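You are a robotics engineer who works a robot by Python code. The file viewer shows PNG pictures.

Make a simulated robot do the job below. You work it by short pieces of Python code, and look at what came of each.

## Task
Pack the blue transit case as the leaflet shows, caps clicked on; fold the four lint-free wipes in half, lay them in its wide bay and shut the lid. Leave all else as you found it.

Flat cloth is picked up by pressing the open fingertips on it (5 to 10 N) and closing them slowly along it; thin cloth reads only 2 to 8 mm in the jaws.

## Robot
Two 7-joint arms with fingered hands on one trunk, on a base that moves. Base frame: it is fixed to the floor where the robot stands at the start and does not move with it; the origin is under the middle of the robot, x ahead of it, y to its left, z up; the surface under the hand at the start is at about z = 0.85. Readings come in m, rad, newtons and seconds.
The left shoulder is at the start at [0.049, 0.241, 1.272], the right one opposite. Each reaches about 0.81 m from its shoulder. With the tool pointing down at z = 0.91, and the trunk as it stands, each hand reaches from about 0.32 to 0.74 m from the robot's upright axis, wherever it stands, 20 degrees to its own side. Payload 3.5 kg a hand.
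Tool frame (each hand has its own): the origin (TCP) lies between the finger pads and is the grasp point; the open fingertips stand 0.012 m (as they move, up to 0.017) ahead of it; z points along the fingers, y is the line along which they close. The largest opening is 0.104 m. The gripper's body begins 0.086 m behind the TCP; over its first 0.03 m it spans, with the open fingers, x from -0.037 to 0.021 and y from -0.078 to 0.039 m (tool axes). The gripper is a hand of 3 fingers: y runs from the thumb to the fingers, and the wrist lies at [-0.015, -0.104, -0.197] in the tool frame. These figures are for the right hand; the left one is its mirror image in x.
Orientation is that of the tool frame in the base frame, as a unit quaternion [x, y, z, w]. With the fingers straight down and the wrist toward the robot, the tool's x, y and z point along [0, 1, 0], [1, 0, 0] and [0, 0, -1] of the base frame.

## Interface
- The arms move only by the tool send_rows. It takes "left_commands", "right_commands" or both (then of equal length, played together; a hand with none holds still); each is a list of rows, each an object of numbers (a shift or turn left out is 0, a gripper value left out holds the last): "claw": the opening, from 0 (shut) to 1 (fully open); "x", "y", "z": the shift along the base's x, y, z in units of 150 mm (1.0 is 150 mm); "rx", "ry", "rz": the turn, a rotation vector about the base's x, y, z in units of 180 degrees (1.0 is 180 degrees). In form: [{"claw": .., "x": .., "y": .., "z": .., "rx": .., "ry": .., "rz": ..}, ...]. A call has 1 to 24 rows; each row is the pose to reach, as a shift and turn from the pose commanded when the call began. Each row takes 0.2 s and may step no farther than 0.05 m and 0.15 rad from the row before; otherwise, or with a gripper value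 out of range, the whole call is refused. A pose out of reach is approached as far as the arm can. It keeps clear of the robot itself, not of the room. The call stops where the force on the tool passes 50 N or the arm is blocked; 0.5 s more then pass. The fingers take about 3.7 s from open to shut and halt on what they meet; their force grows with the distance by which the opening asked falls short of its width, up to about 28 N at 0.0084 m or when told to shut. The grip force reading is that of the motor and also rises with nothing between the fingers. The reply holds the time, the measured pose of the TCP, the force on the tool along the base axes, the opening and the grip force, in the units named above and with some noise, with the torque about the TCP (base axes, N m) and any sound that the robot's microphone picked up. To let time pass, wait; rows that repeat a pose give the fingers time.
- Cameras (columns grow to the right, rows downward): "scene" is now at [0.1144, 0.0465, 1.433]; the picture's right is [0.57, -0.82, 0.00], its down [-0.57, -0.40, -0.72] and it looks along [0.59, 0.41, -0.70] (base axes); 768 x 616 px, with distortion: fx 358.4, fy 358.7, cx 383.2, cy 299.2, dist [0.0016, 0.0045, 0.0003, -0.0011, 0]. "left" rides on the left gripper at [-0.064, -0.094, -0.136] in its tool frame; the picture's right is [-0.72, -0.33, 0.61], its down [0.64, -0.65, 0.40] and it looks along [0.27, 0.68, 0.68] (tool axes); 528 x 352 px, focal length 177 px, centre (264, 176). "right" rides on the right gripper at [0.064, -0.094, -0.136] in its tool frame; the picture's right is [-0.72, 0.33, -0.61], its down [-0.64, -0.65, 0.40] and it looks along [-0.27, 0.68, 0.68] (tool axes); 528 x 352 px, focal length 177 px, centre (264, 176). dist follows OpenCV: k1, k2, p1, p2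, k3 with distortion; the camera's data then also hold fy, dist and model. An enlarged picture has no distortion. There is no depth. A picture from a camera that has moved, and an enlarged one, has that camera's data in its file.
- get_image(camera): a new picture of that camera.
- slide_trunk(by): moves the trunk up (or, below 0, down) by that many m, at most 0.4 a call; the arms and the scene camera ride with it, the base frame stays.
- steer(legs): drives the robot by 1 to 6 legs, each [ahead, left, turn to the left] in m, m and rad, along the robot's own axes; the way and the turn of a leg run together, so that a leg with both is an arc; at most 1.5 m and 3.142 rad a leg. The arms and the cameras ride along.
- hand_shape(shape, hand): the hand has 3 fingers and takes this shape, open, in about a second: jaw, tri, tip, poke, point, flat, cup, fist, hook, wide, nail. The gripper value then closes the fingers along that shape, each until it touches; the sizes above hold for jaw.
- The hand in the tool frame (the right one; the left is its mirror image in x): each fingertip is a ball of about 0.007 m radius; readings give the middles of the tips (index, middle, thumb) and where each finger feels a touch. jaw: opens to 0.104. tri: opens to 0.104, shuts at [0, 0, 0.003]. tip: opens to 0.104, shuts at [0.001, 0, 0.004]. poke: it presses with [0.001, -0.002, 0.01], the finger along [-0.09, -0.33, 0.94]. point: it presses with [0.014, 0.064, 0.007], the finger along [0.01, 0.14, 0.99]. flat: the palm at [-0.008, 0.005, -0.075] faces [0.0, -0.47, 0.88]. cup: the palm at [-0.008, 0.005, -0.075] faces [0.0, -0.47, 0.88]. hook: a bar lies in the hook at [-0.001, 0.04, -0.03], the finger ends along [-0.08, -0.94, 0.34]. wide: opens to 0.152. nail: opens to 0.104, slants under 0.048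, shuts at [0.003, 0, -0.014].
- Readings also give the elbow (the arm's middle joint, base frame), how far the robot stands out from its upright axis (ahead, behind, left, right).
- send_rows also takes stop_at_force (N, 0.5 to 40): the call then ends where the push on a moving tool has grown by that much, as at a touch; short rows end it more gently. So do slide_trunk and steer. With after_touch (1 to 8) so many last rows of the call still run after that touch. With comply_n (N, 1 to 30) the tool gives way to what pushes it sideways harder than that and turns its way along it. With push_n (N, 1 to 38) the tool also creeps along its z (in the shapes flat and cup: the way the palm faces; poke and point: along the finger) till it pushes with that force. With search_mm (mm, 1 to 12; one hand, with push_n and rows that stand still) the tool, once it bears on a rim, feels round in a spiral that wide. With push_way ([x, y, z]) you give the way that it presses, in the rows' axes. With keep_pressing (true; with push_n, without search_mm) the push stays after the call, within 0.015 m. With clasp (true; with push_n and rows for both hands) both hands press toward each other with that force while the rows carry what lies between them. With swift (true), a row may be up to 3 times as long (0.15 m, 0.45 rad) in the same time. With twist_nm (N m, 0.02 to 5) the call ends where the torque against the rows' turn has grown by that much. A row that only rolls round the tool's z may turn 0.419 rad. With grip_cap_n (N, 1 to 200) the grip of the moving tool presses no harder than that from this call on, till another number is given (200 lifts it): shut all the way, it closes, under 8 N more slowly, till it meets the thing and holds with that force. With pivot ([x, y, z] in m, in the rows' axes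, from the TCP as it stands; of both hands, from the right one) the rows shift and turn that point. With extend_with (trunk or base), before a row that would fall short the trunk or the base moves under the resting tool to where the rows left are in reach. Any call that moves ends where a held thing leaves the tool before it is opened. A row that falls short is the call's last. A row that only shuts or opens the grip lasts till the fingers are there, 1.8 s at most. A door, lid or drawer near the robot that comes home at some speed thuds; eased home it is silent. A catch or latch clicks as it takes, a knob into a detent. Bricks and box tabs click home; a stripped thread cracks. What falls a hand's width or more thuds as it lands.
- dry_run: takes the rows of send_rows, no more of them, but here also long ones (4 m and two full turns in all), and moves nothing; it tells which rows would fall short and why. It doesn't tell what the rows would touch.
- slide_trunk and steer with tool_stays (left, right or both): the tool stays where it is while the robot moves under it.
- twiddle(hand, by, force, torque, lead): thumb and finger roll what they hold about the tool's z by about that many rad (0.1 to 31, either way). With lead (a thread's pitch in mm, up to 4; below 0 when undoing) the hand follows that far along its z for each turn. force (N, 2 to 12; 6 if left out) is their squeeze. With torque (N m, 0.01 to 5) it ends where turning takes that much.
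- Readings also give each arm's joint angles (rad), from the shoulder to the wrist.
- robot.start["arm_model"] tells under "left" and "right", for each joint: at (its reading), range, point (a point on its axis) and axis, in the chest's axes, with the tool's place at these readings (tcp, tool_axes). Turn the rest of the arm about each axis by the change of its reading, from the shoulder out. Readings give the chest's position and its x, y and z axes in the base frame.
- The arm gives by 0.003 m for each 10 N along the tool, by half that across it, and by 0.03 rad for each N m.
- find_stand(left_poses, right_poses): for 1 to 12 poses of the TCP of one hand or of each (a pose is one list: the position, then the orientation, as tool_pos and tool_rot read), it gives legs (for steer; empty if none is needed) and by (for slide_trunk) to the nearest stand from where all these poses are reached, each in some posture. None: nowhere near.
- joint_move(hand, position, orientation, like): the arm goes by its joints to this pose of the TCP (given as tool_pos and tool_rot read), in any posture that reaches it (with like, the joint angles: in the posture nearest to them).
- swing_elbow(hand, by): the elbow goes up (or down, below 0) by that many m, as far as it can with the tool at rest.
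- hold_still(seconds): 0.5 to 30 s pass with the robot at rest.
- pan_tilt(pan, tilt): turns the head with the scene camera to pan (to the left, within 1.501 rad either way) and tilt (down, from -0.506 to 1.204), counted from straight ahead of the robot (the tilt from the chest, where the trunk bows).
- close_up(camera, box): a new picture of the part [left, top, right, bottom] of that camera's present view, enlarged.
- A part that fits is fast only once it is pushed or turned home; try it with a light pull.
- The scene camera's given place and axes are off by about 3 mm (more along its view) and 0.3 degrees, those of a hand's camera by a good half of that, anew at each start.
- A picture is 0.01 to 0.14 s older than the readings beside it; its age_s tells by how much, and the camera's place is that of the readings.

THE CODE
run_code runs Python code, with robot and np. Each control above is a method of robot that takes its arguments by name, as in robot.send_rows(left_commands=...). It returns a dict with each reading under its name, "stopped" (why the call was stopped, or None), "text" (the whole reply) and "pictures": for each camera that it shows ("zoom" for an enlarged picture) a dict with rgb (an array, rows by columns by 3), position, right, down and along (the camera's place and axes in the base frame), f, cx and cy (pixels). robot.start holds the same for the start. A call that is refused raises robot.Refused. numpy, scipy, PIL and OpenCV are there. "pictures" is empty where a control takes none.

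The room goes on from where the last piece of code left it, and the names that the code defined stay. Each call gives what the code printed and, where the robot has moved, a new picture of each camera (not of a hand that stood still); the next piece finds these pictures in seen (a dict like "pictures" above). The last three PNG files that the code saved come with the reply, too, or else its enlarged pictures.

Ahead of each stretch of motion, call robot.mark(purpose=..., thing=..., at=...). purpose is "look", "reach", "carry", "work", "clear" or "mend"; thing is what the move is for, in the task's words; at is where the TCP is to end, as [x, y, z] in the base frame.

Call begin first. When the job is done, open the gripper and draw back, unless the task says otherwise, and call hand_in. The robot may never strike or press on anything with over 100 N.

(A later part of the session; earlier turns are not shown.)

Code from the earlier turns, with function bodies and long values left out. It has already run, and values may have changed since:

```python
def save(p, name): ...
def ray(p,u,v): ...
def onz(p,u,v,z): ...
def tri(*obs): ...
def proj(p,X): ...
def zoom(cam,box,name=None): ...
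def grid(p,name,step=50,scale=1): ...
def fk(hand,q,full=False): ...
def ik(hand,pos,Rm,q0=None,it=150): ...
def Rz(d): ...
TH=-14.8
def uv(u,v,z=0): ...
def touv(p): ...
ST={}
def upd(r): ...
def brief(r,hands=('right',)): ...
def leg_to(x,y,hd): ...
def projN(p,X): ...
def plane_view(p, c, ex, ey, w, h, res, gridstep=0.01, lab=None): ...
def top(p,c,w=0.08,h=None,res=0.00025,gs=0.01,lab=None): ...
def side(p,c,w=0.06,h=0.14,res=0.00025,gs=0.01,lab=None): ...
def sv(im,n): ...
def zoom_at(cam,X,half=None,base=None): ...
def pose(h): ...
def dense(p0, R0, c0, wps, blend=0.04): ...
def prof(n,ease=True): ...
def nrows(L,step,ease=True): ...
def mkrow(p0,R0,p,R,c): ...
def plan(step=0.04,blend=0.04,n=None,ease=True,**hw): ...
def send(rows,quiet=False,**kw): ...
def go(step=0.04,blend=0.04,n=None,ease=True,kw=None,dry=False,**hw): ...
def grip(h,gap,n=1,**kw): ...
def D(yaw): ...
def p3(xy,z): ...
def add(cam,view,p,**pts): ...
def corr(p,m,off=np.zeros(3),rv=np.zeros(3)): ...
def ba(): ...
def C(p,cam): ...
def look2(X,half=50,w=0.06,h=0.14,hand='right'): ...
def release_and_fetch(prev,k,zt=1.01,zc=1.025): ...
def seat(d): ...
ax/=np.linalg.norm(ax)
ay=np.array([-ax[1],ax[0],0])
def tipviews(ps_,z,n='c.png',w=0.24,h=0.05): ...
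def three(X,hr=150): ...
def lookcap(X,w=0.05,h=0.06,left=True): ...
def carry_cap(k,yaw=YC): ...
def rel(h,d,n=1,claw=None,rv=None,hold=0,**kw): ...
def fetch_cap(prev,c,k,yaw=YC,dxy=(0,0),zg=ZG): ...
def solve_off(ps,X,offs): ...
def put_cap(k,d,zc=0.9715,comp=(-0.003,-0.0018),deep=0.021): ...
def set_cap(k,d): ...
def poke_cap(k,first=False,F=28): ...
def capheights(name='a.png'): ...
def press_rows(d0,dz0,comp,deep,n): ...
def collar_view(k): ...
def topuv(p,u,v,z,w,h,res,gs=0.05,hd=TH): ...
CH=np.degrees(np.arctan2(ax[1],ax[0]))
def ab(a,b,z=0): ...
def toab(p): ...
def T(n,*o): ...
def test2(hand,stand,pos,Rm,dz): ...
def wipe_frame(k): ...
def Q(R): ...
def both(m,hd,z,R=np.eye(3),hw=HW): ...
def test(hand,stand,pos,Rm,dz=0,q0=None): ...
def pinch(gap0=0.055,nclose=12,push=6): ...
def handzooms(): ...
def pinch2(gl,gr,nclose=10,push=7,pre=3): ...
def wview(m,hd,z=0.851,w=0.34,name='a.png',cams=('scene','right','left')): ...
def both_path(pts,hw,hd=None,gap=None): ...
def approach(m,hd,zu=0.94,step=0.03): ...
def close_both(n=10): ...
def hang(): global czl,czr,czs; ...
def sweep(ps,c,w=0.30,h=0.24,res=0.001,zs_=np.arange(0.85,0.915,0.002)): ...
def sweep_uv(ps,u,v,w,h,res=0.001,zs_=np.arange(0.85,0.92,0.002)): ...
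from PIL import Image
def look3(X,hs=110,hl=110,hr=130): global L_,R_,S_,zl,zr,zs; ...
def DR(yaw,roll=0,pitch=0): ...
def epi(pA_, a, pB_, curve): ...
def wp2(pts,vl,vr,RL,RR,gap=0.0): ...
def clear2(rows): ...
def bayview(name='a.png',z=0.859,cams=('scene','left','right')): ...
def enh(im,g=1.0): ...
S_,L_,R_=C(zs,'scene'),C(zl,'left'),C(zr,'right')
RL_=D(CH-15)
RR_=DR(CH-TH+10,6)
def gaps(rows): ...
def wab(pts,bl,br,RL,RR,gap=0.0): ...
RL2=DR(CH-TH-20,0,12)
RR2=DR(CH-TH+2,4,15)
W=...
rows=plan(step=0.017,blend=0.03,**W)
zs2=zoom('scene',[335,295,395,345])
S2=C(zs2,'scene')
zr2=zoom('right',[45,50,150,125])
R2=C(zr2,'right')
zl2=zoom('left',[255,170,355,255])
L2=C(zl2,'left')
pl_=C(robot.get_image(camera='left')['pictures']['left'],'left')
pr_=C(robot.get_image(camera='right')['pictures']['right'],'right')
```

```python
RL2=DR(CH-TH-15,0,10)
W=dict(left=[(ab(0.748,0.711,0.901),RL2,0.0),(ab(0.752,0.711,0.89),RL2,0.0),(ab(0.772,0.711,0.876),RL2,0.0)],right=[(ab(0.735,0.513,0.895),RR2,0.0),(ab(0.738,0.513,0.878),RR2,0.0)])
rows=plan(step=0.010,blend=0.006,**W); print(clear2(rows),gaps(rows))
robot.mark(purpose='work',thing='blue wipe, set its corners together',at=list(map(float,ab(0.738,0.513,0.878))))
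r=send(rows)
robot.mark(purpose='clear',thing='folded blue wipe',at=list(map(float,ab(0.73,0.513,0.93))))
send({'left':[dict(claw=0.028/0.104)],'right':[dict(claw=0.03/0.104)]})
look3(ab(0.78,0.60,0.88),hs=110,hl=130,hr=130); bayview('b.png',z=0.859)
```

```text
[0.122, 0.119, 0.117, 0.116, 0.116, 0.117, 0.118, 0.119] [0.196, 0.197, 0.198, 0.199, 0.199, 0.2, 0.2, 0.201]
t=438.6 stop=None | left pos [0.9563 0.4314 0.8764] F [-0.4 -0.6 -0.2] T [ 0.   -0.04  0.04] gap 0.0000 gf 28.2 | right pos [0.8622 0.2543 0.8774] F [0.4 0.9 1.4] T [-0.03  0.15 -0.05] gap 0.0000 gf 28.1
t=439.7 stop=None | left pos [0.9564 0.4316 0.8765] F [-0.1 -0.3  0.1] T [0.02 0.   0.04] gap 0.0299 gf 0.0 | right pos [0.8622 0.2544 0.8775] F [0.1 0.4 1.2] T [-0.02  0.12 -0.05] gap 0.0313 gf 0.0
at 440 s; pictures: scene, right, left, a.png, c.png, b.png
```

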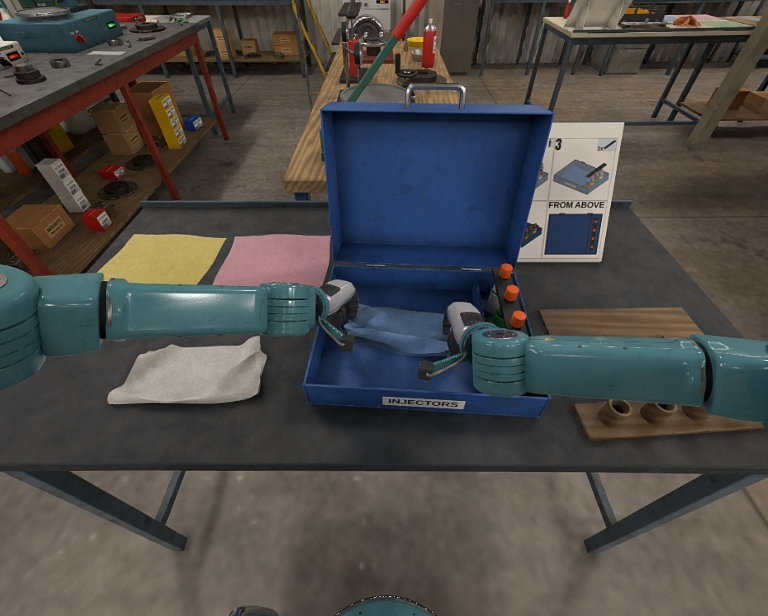

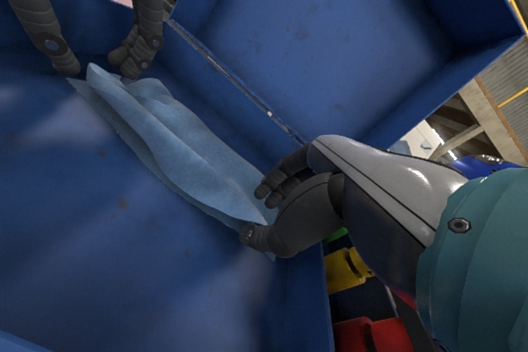

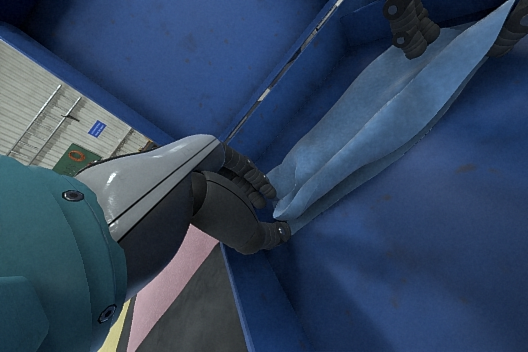

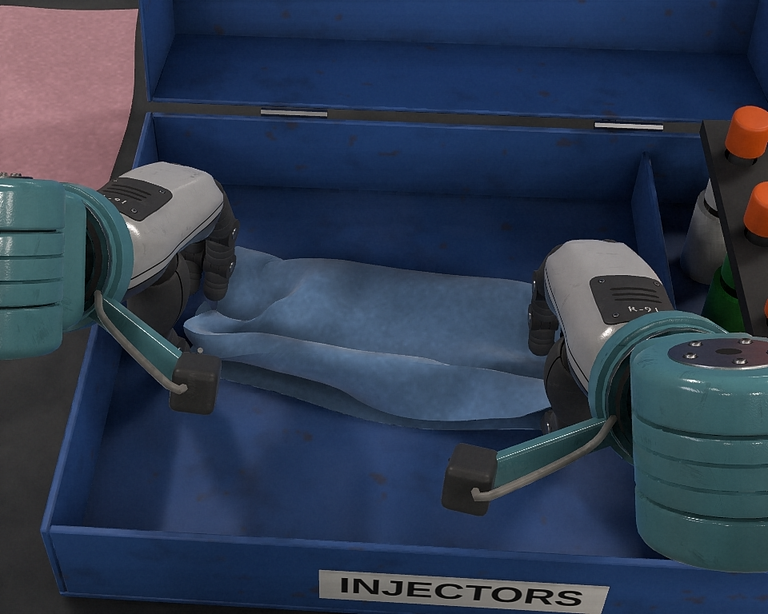

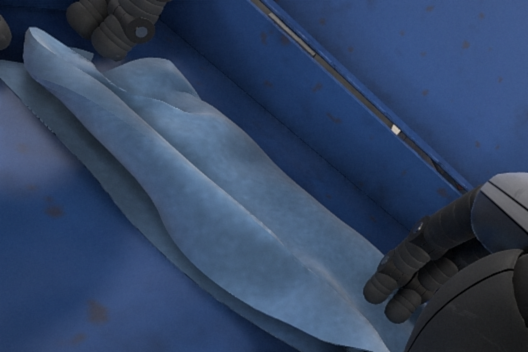

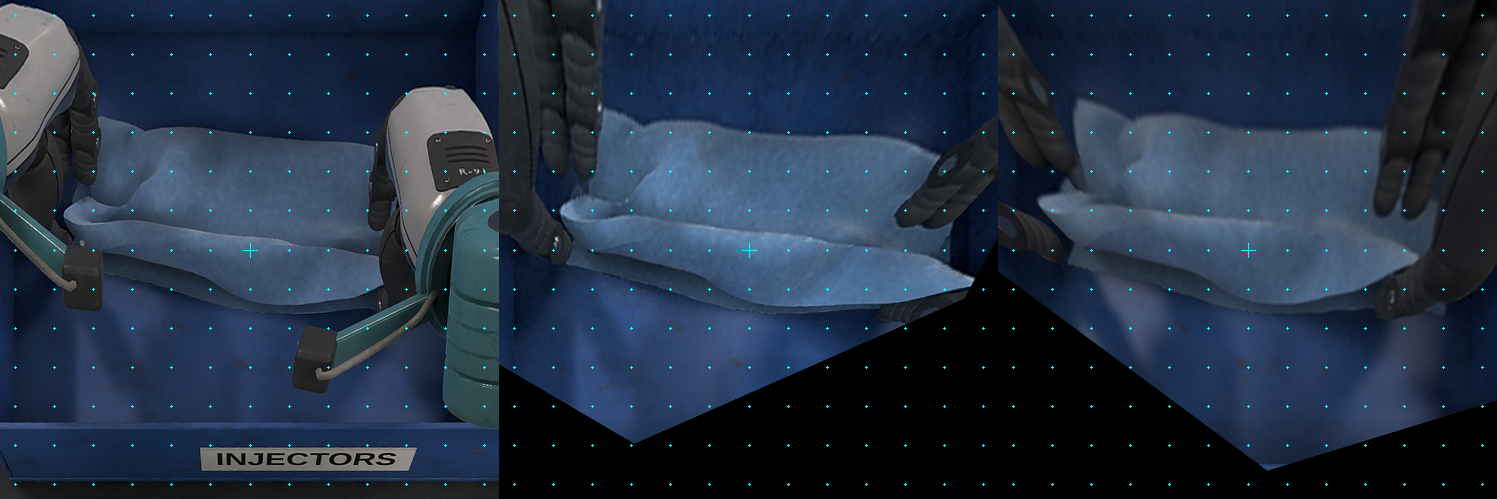

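```python
W=dict(left=[(ab(0.772,0.711,0.905),RL2,0.03),(ab(0.765,0.715,0.96),RL2,0.035)],right=[(ab(0.712,0.513,0.888),RR2,0.035),(ab(0.70,0.515,0.915),DR(CH-TH+2,2,10),0.035),(ab(0.70,0.52,0.965),DR(CH-TH+4,0,4),0.035)])
r=go(step=0.018,blend=0.012,**W)
look3(ab(0.78,0.60,0.87),hs=90,hl=130,hr=130); bayview('b.png',z=0.859)
```

```text
t=441.7 stop=None | left pos [0.9517 0.437  0.9595] F [ 0.1  0.4 -0.6] T [-0.07 -0.01 -0.03] gap 0.0353 gf 0.1 | right pos [0.8278 0.2731 0.9652] F [-1.2  0.3 -0.2] T [-0.04 -0.18 -0.01] gap 0.0349 gf 0.1
at 442 s; pictures: scene, right, left, a.png, c.png, b.png
```

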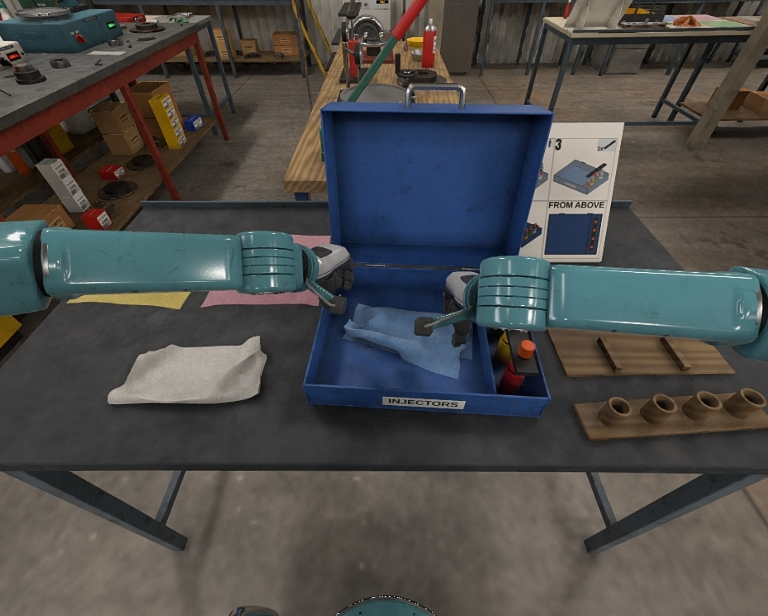

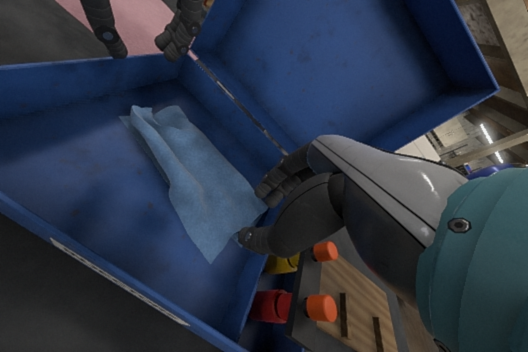

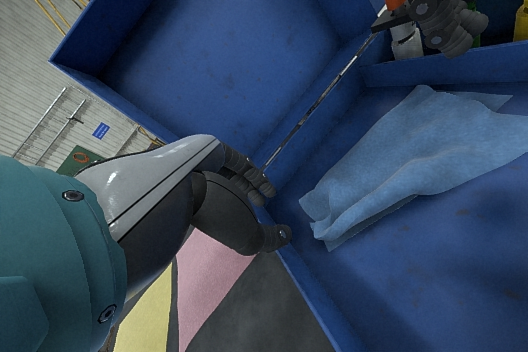

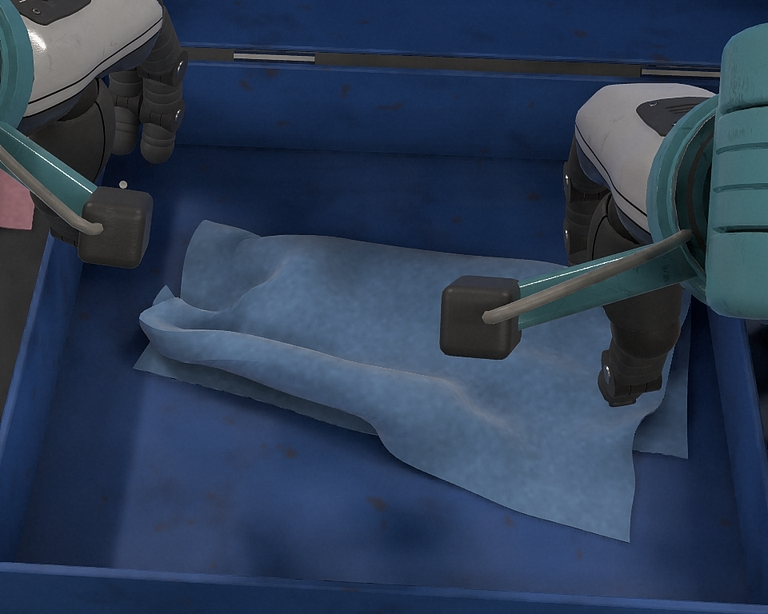

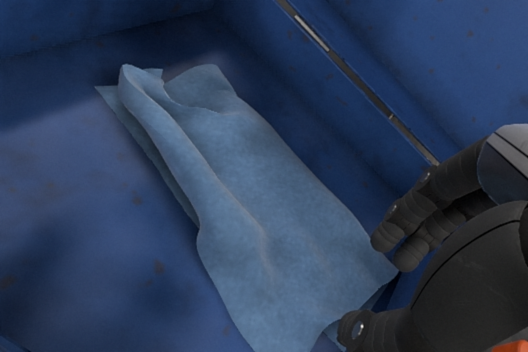

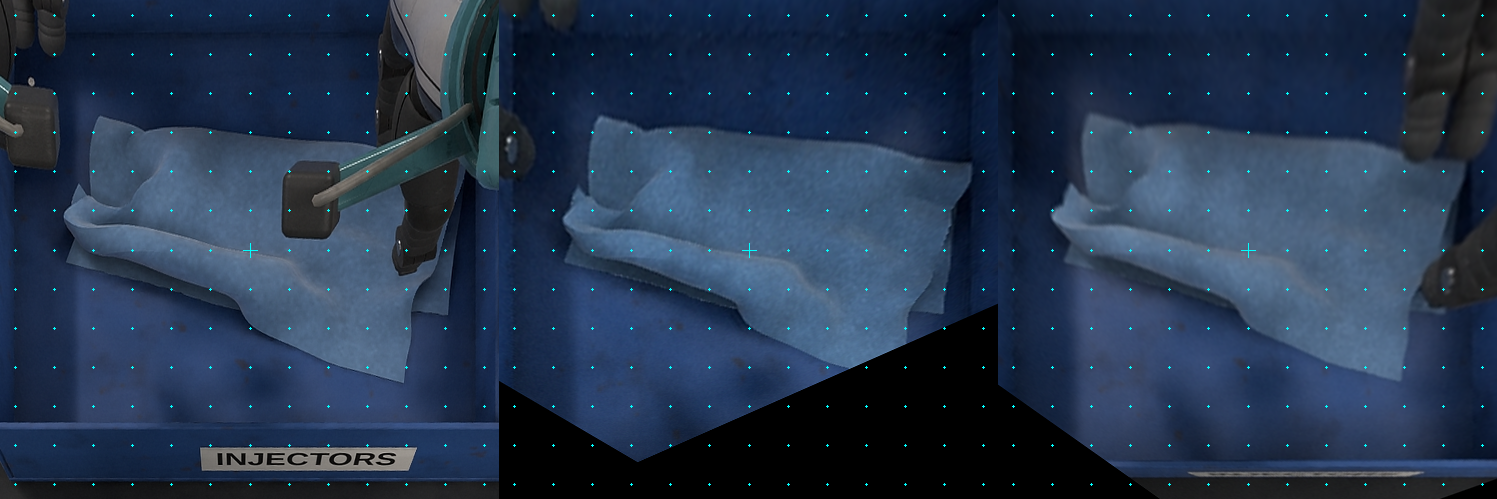

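```python
zs2=zoom('scene',[335,295,395,350]); sv(enh(zs2['rgb']),'a.png'); S2=C(zs2,'scene')
zr2=zoom('right',[110,90,200,155]); sv(enh(zr2['rgb']),'c.png'); R2=C(zr2,'right')
zl2=zoom('left',[285,180,385,260]); sv(np.array(Image.fromarray(enh(zl2['rgb'])).resize((1056,704),Image.LANCZOS)),'b.png'); L2=C(zl2,'left')
```

```text
at 442 s; pictures: a.png, c.png, b.png
```

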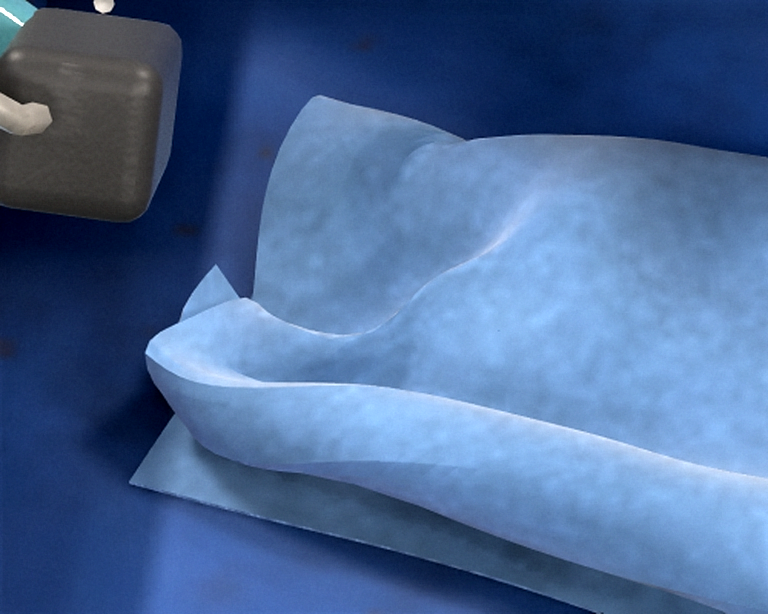

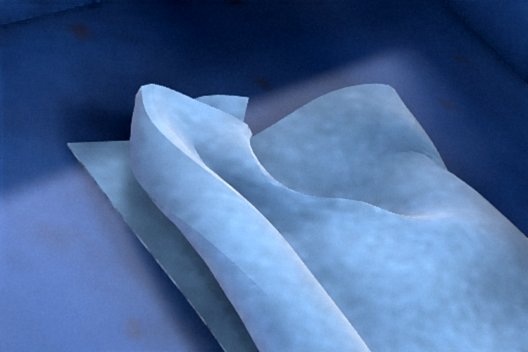

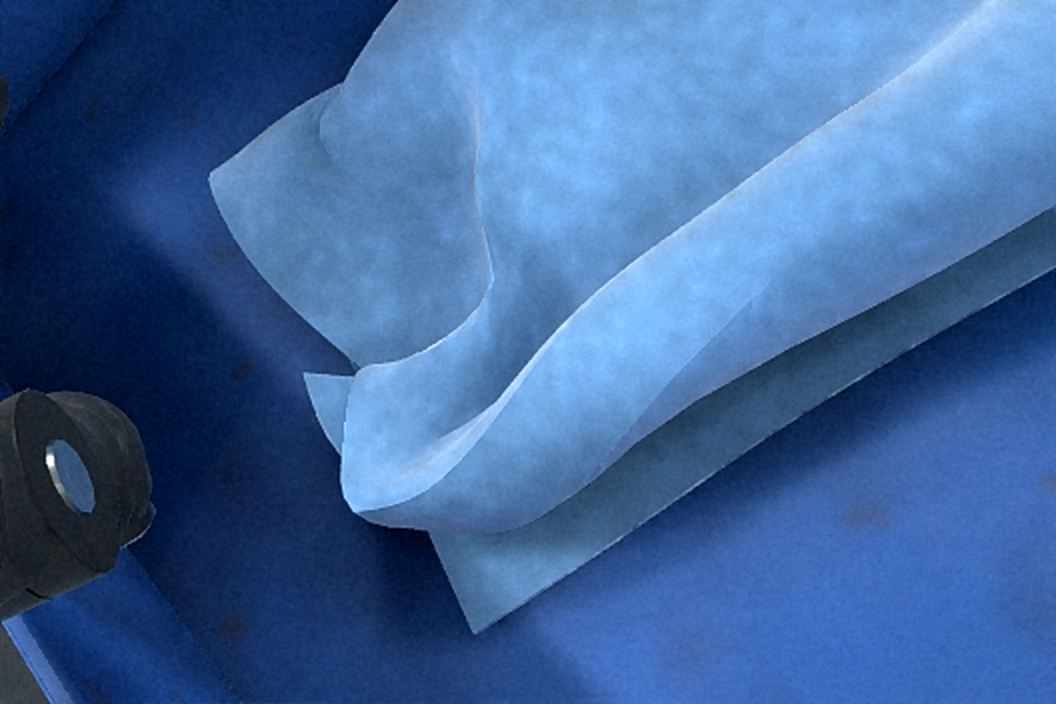

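```python
T('TL',(S2,217,264),(R2,249,96),(L2,303/2,373/2))
T('apex',(S2,146,352),(R2,141,86),(L2,352/2,510/2))
T('k2',(S2,246,298),(R2,246,123),(L2,358/2,369/2))
T('BL',(S2,129,484),(R2,67,143),(L2,476/2,634/2))
T('foldL',(S2,319,96),(R2,390,85),(L2,210/2,178/2))
rid=[(141,86),(160,130),(200,163),(240,195),(290,250),(350,330)]
for a in [(200,383),(260,385),(330,385),(420,392),(520,415),(620,440)]:
    e,X,q=epi(S2,a,R2,rid); print('ridge',a,toab(X),round(e,4))
val=[(246,123),(255,160),(290,192),(350,200),(410,215)]
for a in [(290,326),(340,336),(385,322),(440,275)]:
    e,X,q=epi(S2,a,R2,val); print('side edge',a,toab(X),round(e,4))
zs3=zoom('scene',[400,330,480,390]); S3=C(zs3,'scene'); sv(enh(zs3['rgb']),'a.png')
sv(plane_view(S3,ab(0.70,0.52,0.857),-ay,ax,0.14,0.14,0.14/560,0.01),'b.png')
```

```text
TL [0.9748 0.4202 0.8665] ab [0.7927 0.706  0.8665] uv [0.8351 0.6552 0.8665] [0.0004, 0.0008, 0.0009]
apex [0.953  0.4364 0.872 ] ab [0.7669 0.7145 0.872 ] uv [0.8099 0.6653 0.872 ] [0.0004, 0.0002, 0.0006]
k2 [0.9662 0.4165 0.8659] ab [0.7857 0.6998 0.8659] uv [0.8277 0.6494 0.8659] [0.0002, 0.0005, 0.0005]
BL [0.9378 0.4432 0.8564] ab [0.7503 0.7162 0.8564] uv [0.7935 0.668  0.8564] [0.0001, 0.0006, 0.0006]
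foldL [1.0075 0.395  0.8698] ab [0.8317 0.6924 0.8698] uv [0.8732 0.6393 0.8698] [0.0008, 0.0007, 0.0011]
ridge (200, 383) [0.7636 0.7046 0.8684] 0.0
ridge (260, 385) [0.7675 0.6949 0.864 ] 0.0
ridge (330, 385) [0.7675 0.6826 0.8648] 0.0
ridge (420, 392) [0.7538 0.665  0.881 ] 0.0
ridge (520, 415) [0.7514 0.6479 0.879 ] 0.0
ridge (620, 440) [0.7328 0.6301 0.8986] 0.0011
side edge (290, 326) [0.7801 0.6911 0.8653] 0.0
side edge (340, 336) [0.7886 0.6838 0.8535] 0.0002
side edge (385, 322) [0.7417 0.6683 0.9131] 0.0
side edge (440, 275) [0.7893 0.6652 0.8703] 0.0
at 442 s; pictures: a.png, b.png
```

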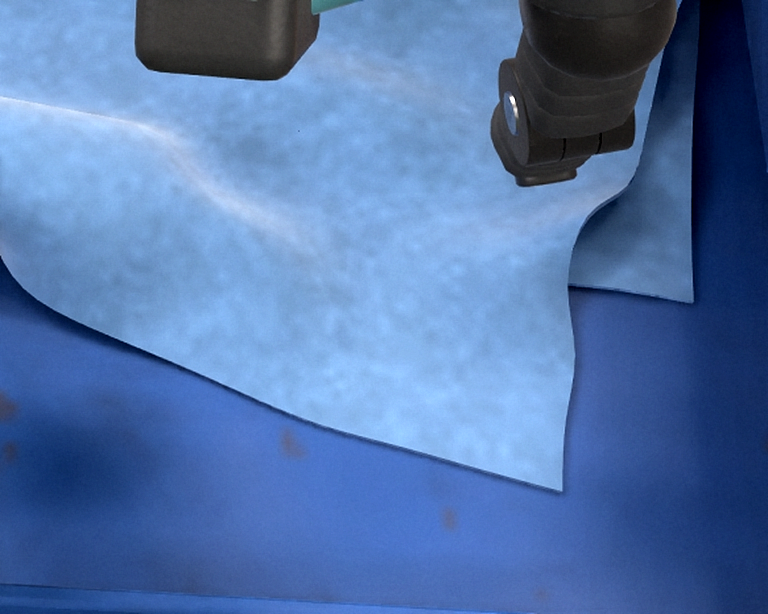

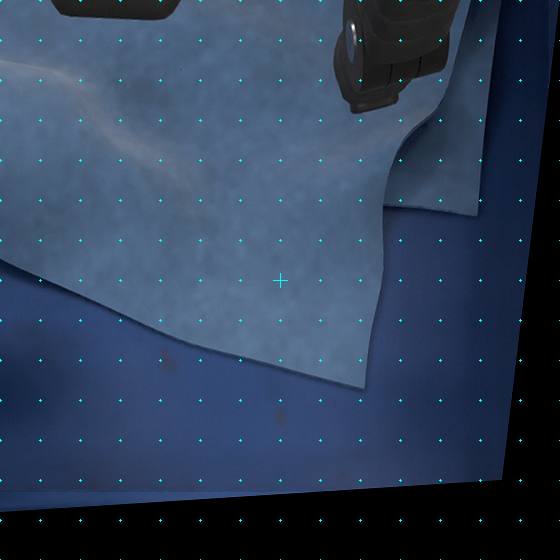

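```python
RLb=DR(CH-TH-8,0,0); RRb=DR(CH-TH+72,0,-0.5)
pl0=ab(0.762,0.695,0.8725); pr0=ab(0.698,0.530,0.8705)
W=dict(left=[(ab(0.762,0.697,0.92),RLb,0.022),(pl0,RLb,0.022)],right=[(ab(0.698,0.53,0.93),RRb,0.035),(pr0,RRb,0.035)])
rows=plan(step=0.034,blend=0.02,**W); c=clear2(rows); print(c)
t=robot.dry_run(left_commands=rows['left'],right_commands=rows['right'])['text']; print(len(rows['left']),t)
if t.startswith('every') and min(c)>0.07:
    robot.mark(purpose='mend',thing='blue wipe, take its two top corners again',at=list(map(float,pr0)))
    r=send(rows)
    T0=np.array(ST['right_wrist_torque'])
    grip('right',0.035,n=3,push_n=5.5); print(ST['right_fingertips'],(np.array(ST['right_wrist_torque'])-T0)@pose('right')[1])
    zs=zoom_at('scene',ab(0.74,0.60,0.86),half=90); save(zs,'a.png')
    zl=zoom_at('left',pl0,half=55); save(zl,'b.png'); zr=zoom_at('right',pr0,half=70); save(zr,'c.png')
```

```text
[0.121, 0.128, 0.136, 0.143, 0.15, 0.147, 0.14, 0.132, 0.126, 0.121, 0.117, 0.113, 0.117, 0.126, 0.131]
15 every row is in reach
left fingertips at the last pose, as now bent (base frame): [[0.961, 0.404, 0.869], [0.969, 0.419, 0.869], [0.92, 0.431, 0.87]]
right fingertips at the last pose, as now bent (base frame): [[0.84, 0.306, 0.866], [0.853, 0.296, 0.866], [0.815, 0.263, 0.868]]
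t=445.1 stop=None | left pos [0.9428 0.4195 0.8731] F [0.6 0.  0.4] T [0.04 0.1  0.  ] gap 0.0220 gf 0.1 | right pos [0.8298 0.2828 0.8698] F [ 0.2 -0.1  0.7] T [-0.04  0.06  0.03] gap 0.0349 gf 0.1
t=446.1 stop=None | right pos [0.8303 0.2831 0.8686] F [-1.1  1.   6.8] T [-0.17 -0.05 -0.02] gap 0.0353 gf 0.0
[[0.0069, 0.0243, 0.0043], [-0.0104, 0.0235, 0.0036], [-0.0002, -0.0259, 0.0033]] [ 0.0404 -0.1652  0.0507]
at 446 s; pictures: scene, right, left, a.png, b.png, c.png
```

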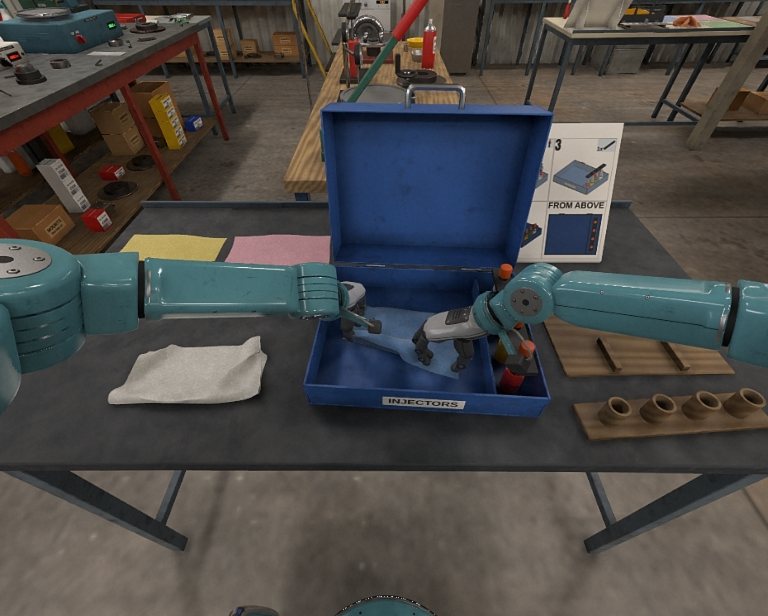

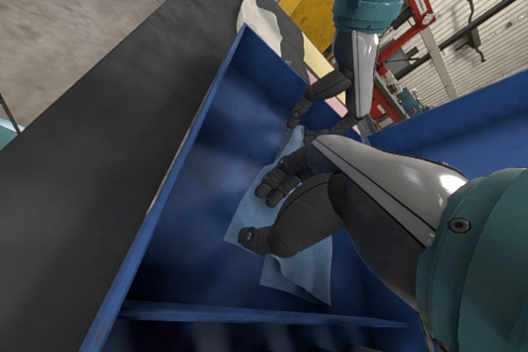

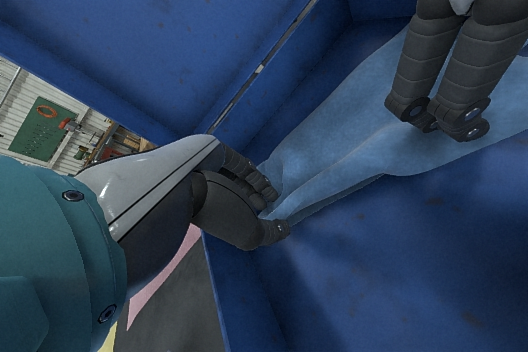

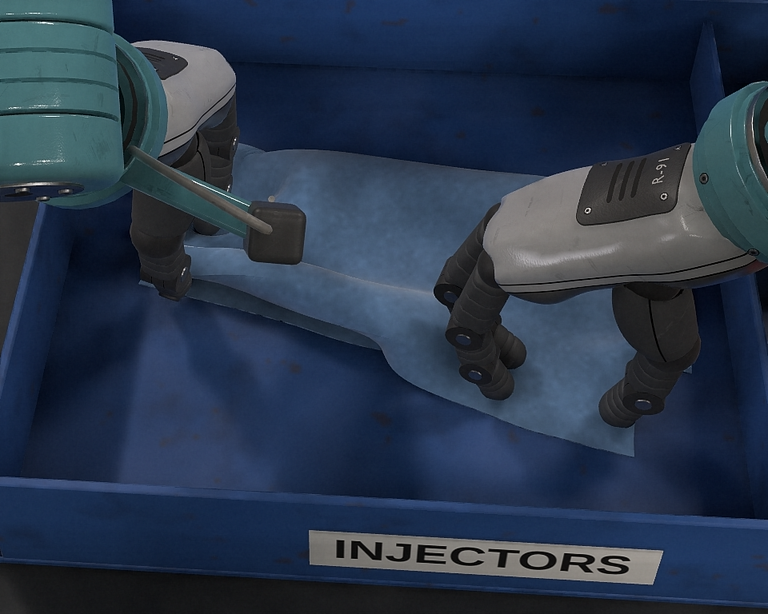

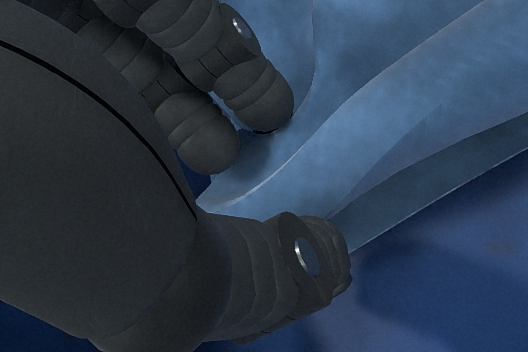

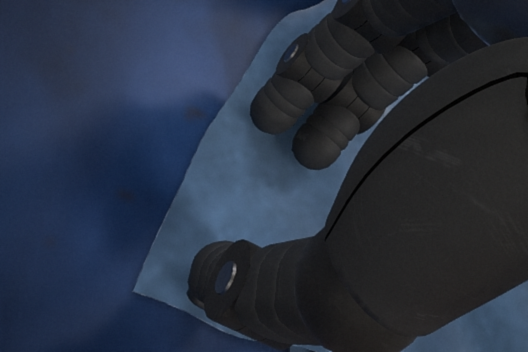

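```python
robot.mark(purpose='work',thing='blue wipe, pinch its top corners',at=list(map(float,pr0)))
grip('right',0.0,n=3,push_n=5.5); print(ST['right_fingertips'])
grip('left',0.0); print(ST['left_fingertips'])
W=dict(left=[(ab(0.757,0.695,0.915),RLb,0.0)],right=[(ab(0.705,0.53,0.915),RRb,0.0)])
r=go(step=0.015,**W)
look3(ab(0.75,0.60,0.88),hs=95,hl=110,hr=130)
```

```text
t=449.1 stop=None | right pos [0.8306 0.2828 0.8689] F [-0.6 -0.9  5.6] T [-0.04 -0.03  0.  ] gap 0.0000 gf 27.7
[[0.0075, 0.0005, 0.004], [-0.0098, 0.0027, 0.0044], [-0.0006, -0.0054, 0.0028]]
t=450.7 stop=None | left pos [0.9419 0.4195 0.8732] F [ 0.4 -0.7  1.3] T [0.1  0.13 0.  ] gap 0.0000 gf 27.6
[[-0.0073, 0.0019, 0.0043], [0.0119, -0.0003, 0.0028], [0.0023, -0.0019, 0.0033]]
t=452.2 stop=None | left pos [0.9386 0.4206 0.9149] F [ 0.1 -0.3 -0.3] T [0.05 0.01 0.  ] gap 0.0000 gf 28.2 | right pos [0.8349 0.2808 0.9125] F [-0.4  0.1  0.2] T [-0.04 -0.03 -0.01] gap 0.0000 gf 28.0
at 452 s; pictures: scene, right, left, a.png, b.png, c.png
```

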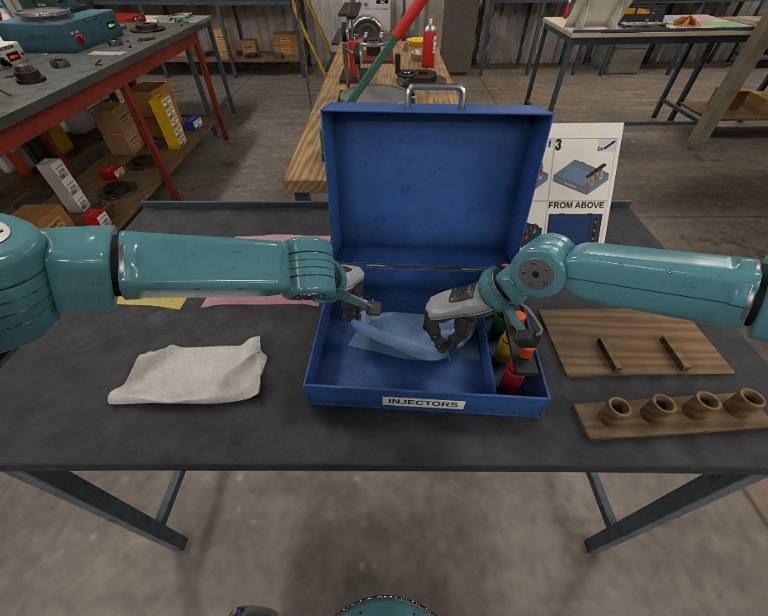

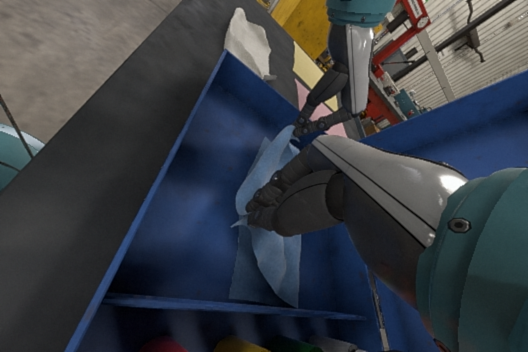

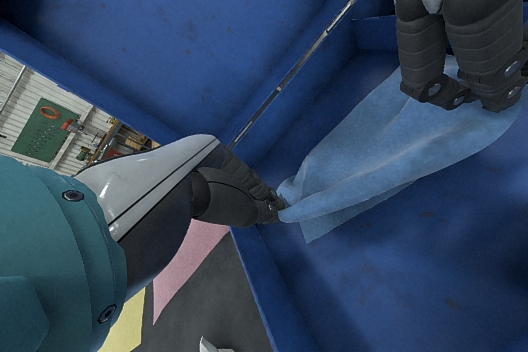

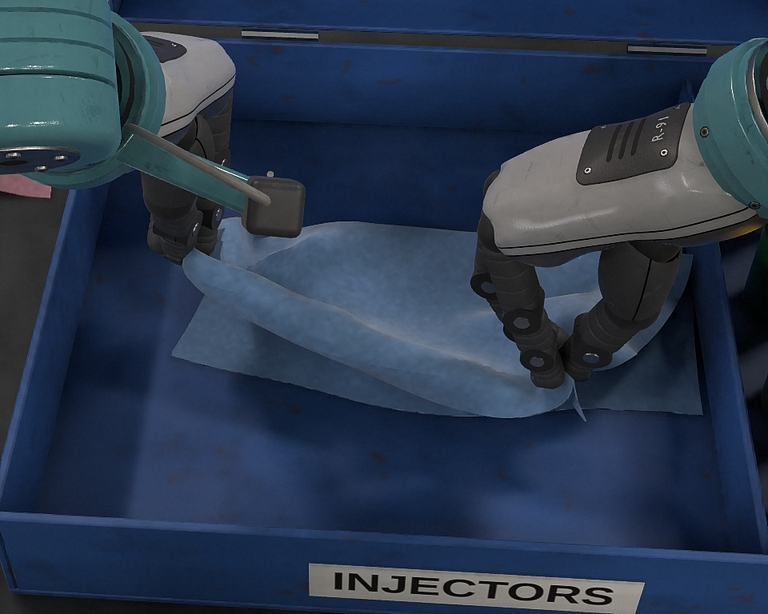

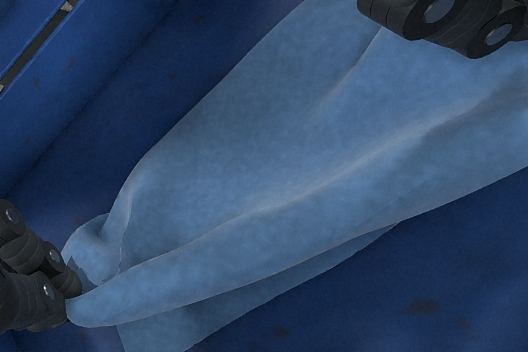

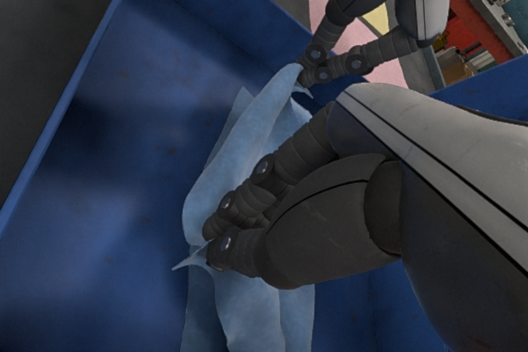

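```python
robot.mark(purpose='work',thing='blue wipe, lay its lower half again',at=list(map(float,ab(0.86,0.522,0.93))))
RRb2=DR(CH-TH+68,0,0)
W=dict(left=[(ab(0.735,0.698,1.0),RLb,0.0),(ab(0.70,0.70,1.08),RLb,0.0)],right=[(ab(0.715,0.524,1.015),RRb2,0.0),(ab(0.70,0.522,1.105),RRb2,0.0)])
rows=plan(step=0.022,**W); print(clear2(rows),gaps(rows))
r=send(rows)
look3(ab(0.71,0.60,0.97),hs=120,hl=110,hr=130)
```

```text
[0.136, 0.139, 0.143, 0.147, 0.151, 0.154, 0.156, 0.157, 0.158, 0.159, 0.159] [0.174, 0.174, 0.174, 0.174, 0.175, 0.176, 0.176, 0.177, 0.178, 0.179, 0.18]
t=454.9 stop=None | left pos [0.8846 0.4441 1.0797] F [ 0.8 -1.1 -0.3] T [ 0.13  0.1  -0.01] gap 0.0000 gf 28.3 | right pos [0.8289 0.2747 1.1053] F [-0.8  0.1  0.1] T [ 0.   -0.11 -0.02] gap 0.0000 gf 27.9
at 456 s; pictures: scene, right, left, a.png, b.png, c.png
```

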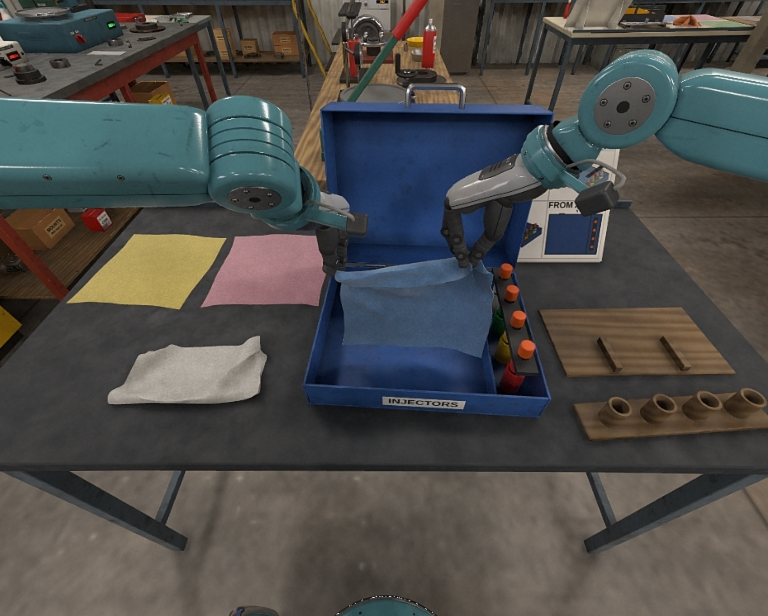

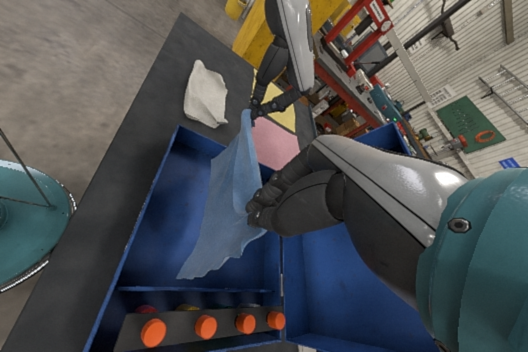

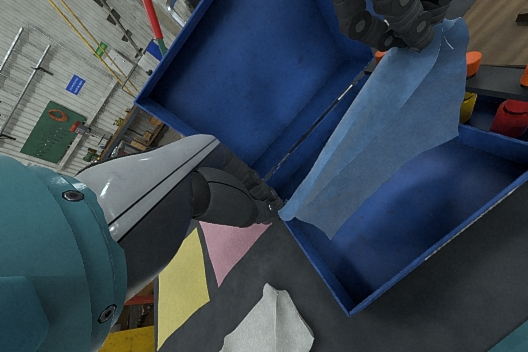

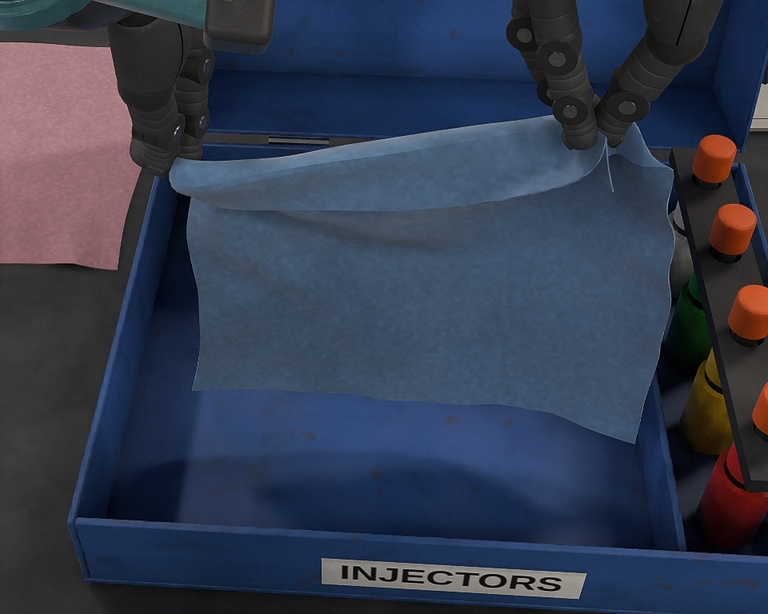

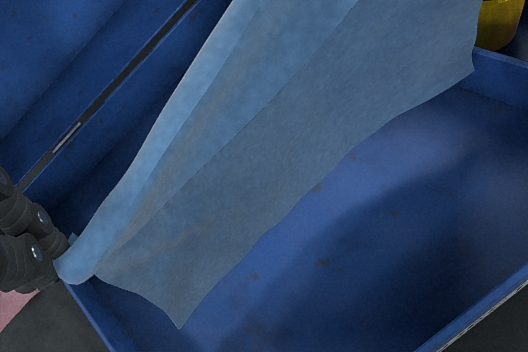

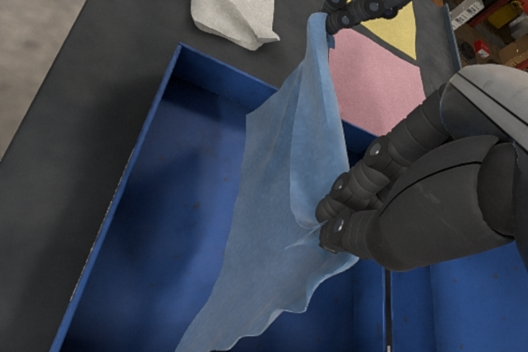

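```python
T('BL',(S_,193,390),(L_,180,329),(R_,247,114))
T('BR',(S_,635,443),(L_,474,69))
T('TR',(S_,613,192),(R_,284,248))
T('TL',(L_,73,234),(R_,334,47))
print(toab(pose('left')[0]),toab(pose('right')[0]))
zs2=zoom('scene',[310,245,380,305]); sv(enh(zs2['rgb']),'a.png'); S2=C(zs2,'scene')
zr2=zoom('right',[220,90,290,145]); sv(enh(zr2['rgb']),'c.png'); R2=C(zr2,'right')
zl2=zoom('left',[255,180,335,245]); sv(enh(zl2['rgb']),'b.png'); L2=C(zl2,'left')
```

```text
BL [0.8881 0.4471 0.9037] ab [0.7019 0.7043 0.9037] uv [0.7445 0.6591 0.9037] [0.0007, 0.001, 0.0006]
BR [0.8104 0.2142 0.8829] ab [0.7015 0.4587 0.8829] uv [0.7288 0.4141 0.8829] [0.0045, 0.0045]
TR [0.8101 0.2681 1.0793] ab [0.6843 0.5098 1.0793] uv [0.7148 0.4661 1.0793] [0.0001, 0.0001]
TL [0.8923 0.4272 1.0606] ab [0.7121 0.6866 1.0606] uv [0.7536 0.6409 1.0606] [0.0023, 0.0023]
[0.6995 0.7003 1.0797] [0.7001 0.522  1.1053]
at 456 s; pictures: a.png, c.png, b.png
```

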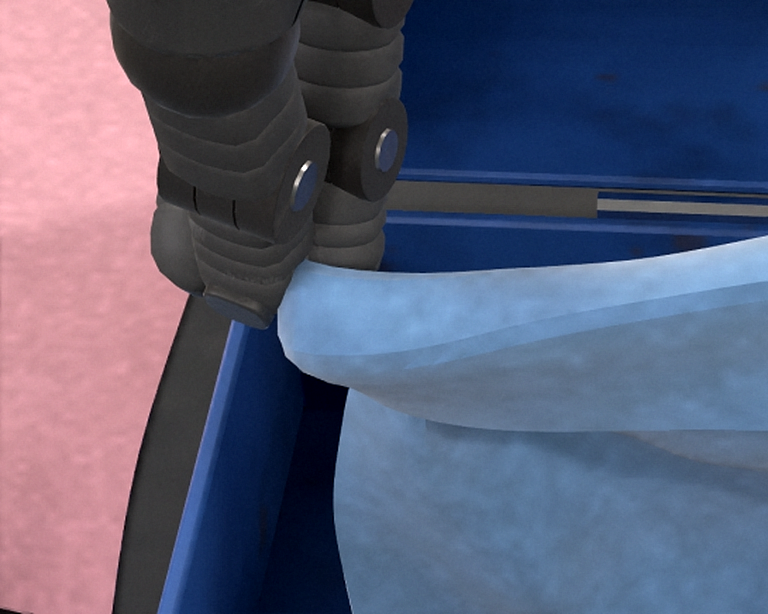

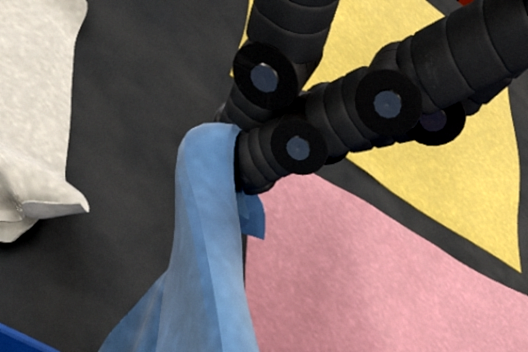

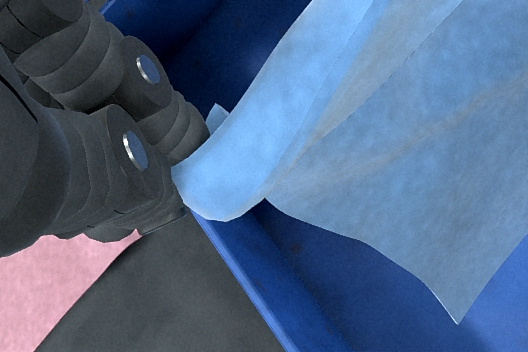

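```python
RLh=DR(CH-TH-5,-45)
W=dict(left=[(ab(0.71,0.70,1.04),DR(CH-TH-6,-25),0.0),(ab(0.715,0.665,1.015),RLh,0.0)],right=[(ab(0.72,0.565,1.15),DR(CH-TH+45,0),0.0),(ab(0.73,0.59,1.175),DR(CH-TH+25,0),0.0)])
rows=plan(step=0.028,**W); c=clear2(rows); print(c,gaps(rows))
t=robot.dry_run(left_commands=rows['left'],right_commands=rows['right'])['text']; print(len(rows['left']),t)
if t.startswith('every') and min(c)>0.07 and max(gaps(rows))<0.186:
    robot.mark(purpose='mend',thing='blue wipe, free its curled corner',at=list(map(float,ab(0.715,0.70,1.02))))
    r=send(rows)
    grip('left',0.04)
    r=go(left=[(ab(0.715,0.705,1.025),RLh,0.05)],step=0.02)
    look3(ab(0.72,0.63,1.01),hs=100,hl=110,hr=110)
```

```text
[0.159, 0.161, 0.164, 0.165, 0.165, 0.165, 0.163, 0.162, 0.162, 0.164, 0.165] [0.177, 0.173, 0.17, 0.17, 0.171, 0.172, 0.172, 0.172, 0.173, 0.176, 0.177]
11 every row is in reach
left fingertips at the last pose, as now bent (base frame): [[0.887, 0.398, 1.017], [0.89, 0.41, 1.004], [0.886, 0.406, 1.011]]
right fingertips at the last pose, as now bent (base frame): [[0.879, 0.337, 1.171], [0.884, 0.32, 1.171], [0.873, 0.328, 1.172]]
t=458.9 stop=None | left pos [0.8877 0.4062 1.0151] F [ 0.2 -0.1  0.1] T [ 0.1   0.04 -0.03] gap 0.0000 gf 27.8 | right pos [0.8792 0.3297 1.1742] F [-0.7  0.4  0.4] T [-0.08 -0.04 -0.01] gap 0.0000 gf 27.8
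t=460.1 stop=None | left pos [0.8878 0.4063 1.015 ] F [ 0.2 -0.1  0.2] T [ 0.07  0.05 -0.03] gap 0.0392 gf 0.0
t=461.1 stop=None | left pos [0.9014 0.4429 1.0251] F [ 0.  -1.1 -0.6] T [ 0.04 -0.02 -0.01] gap 0.0486 gf 0.0
at 462 s; pictures: scene, right, left, a.png, b.png, c.png
```

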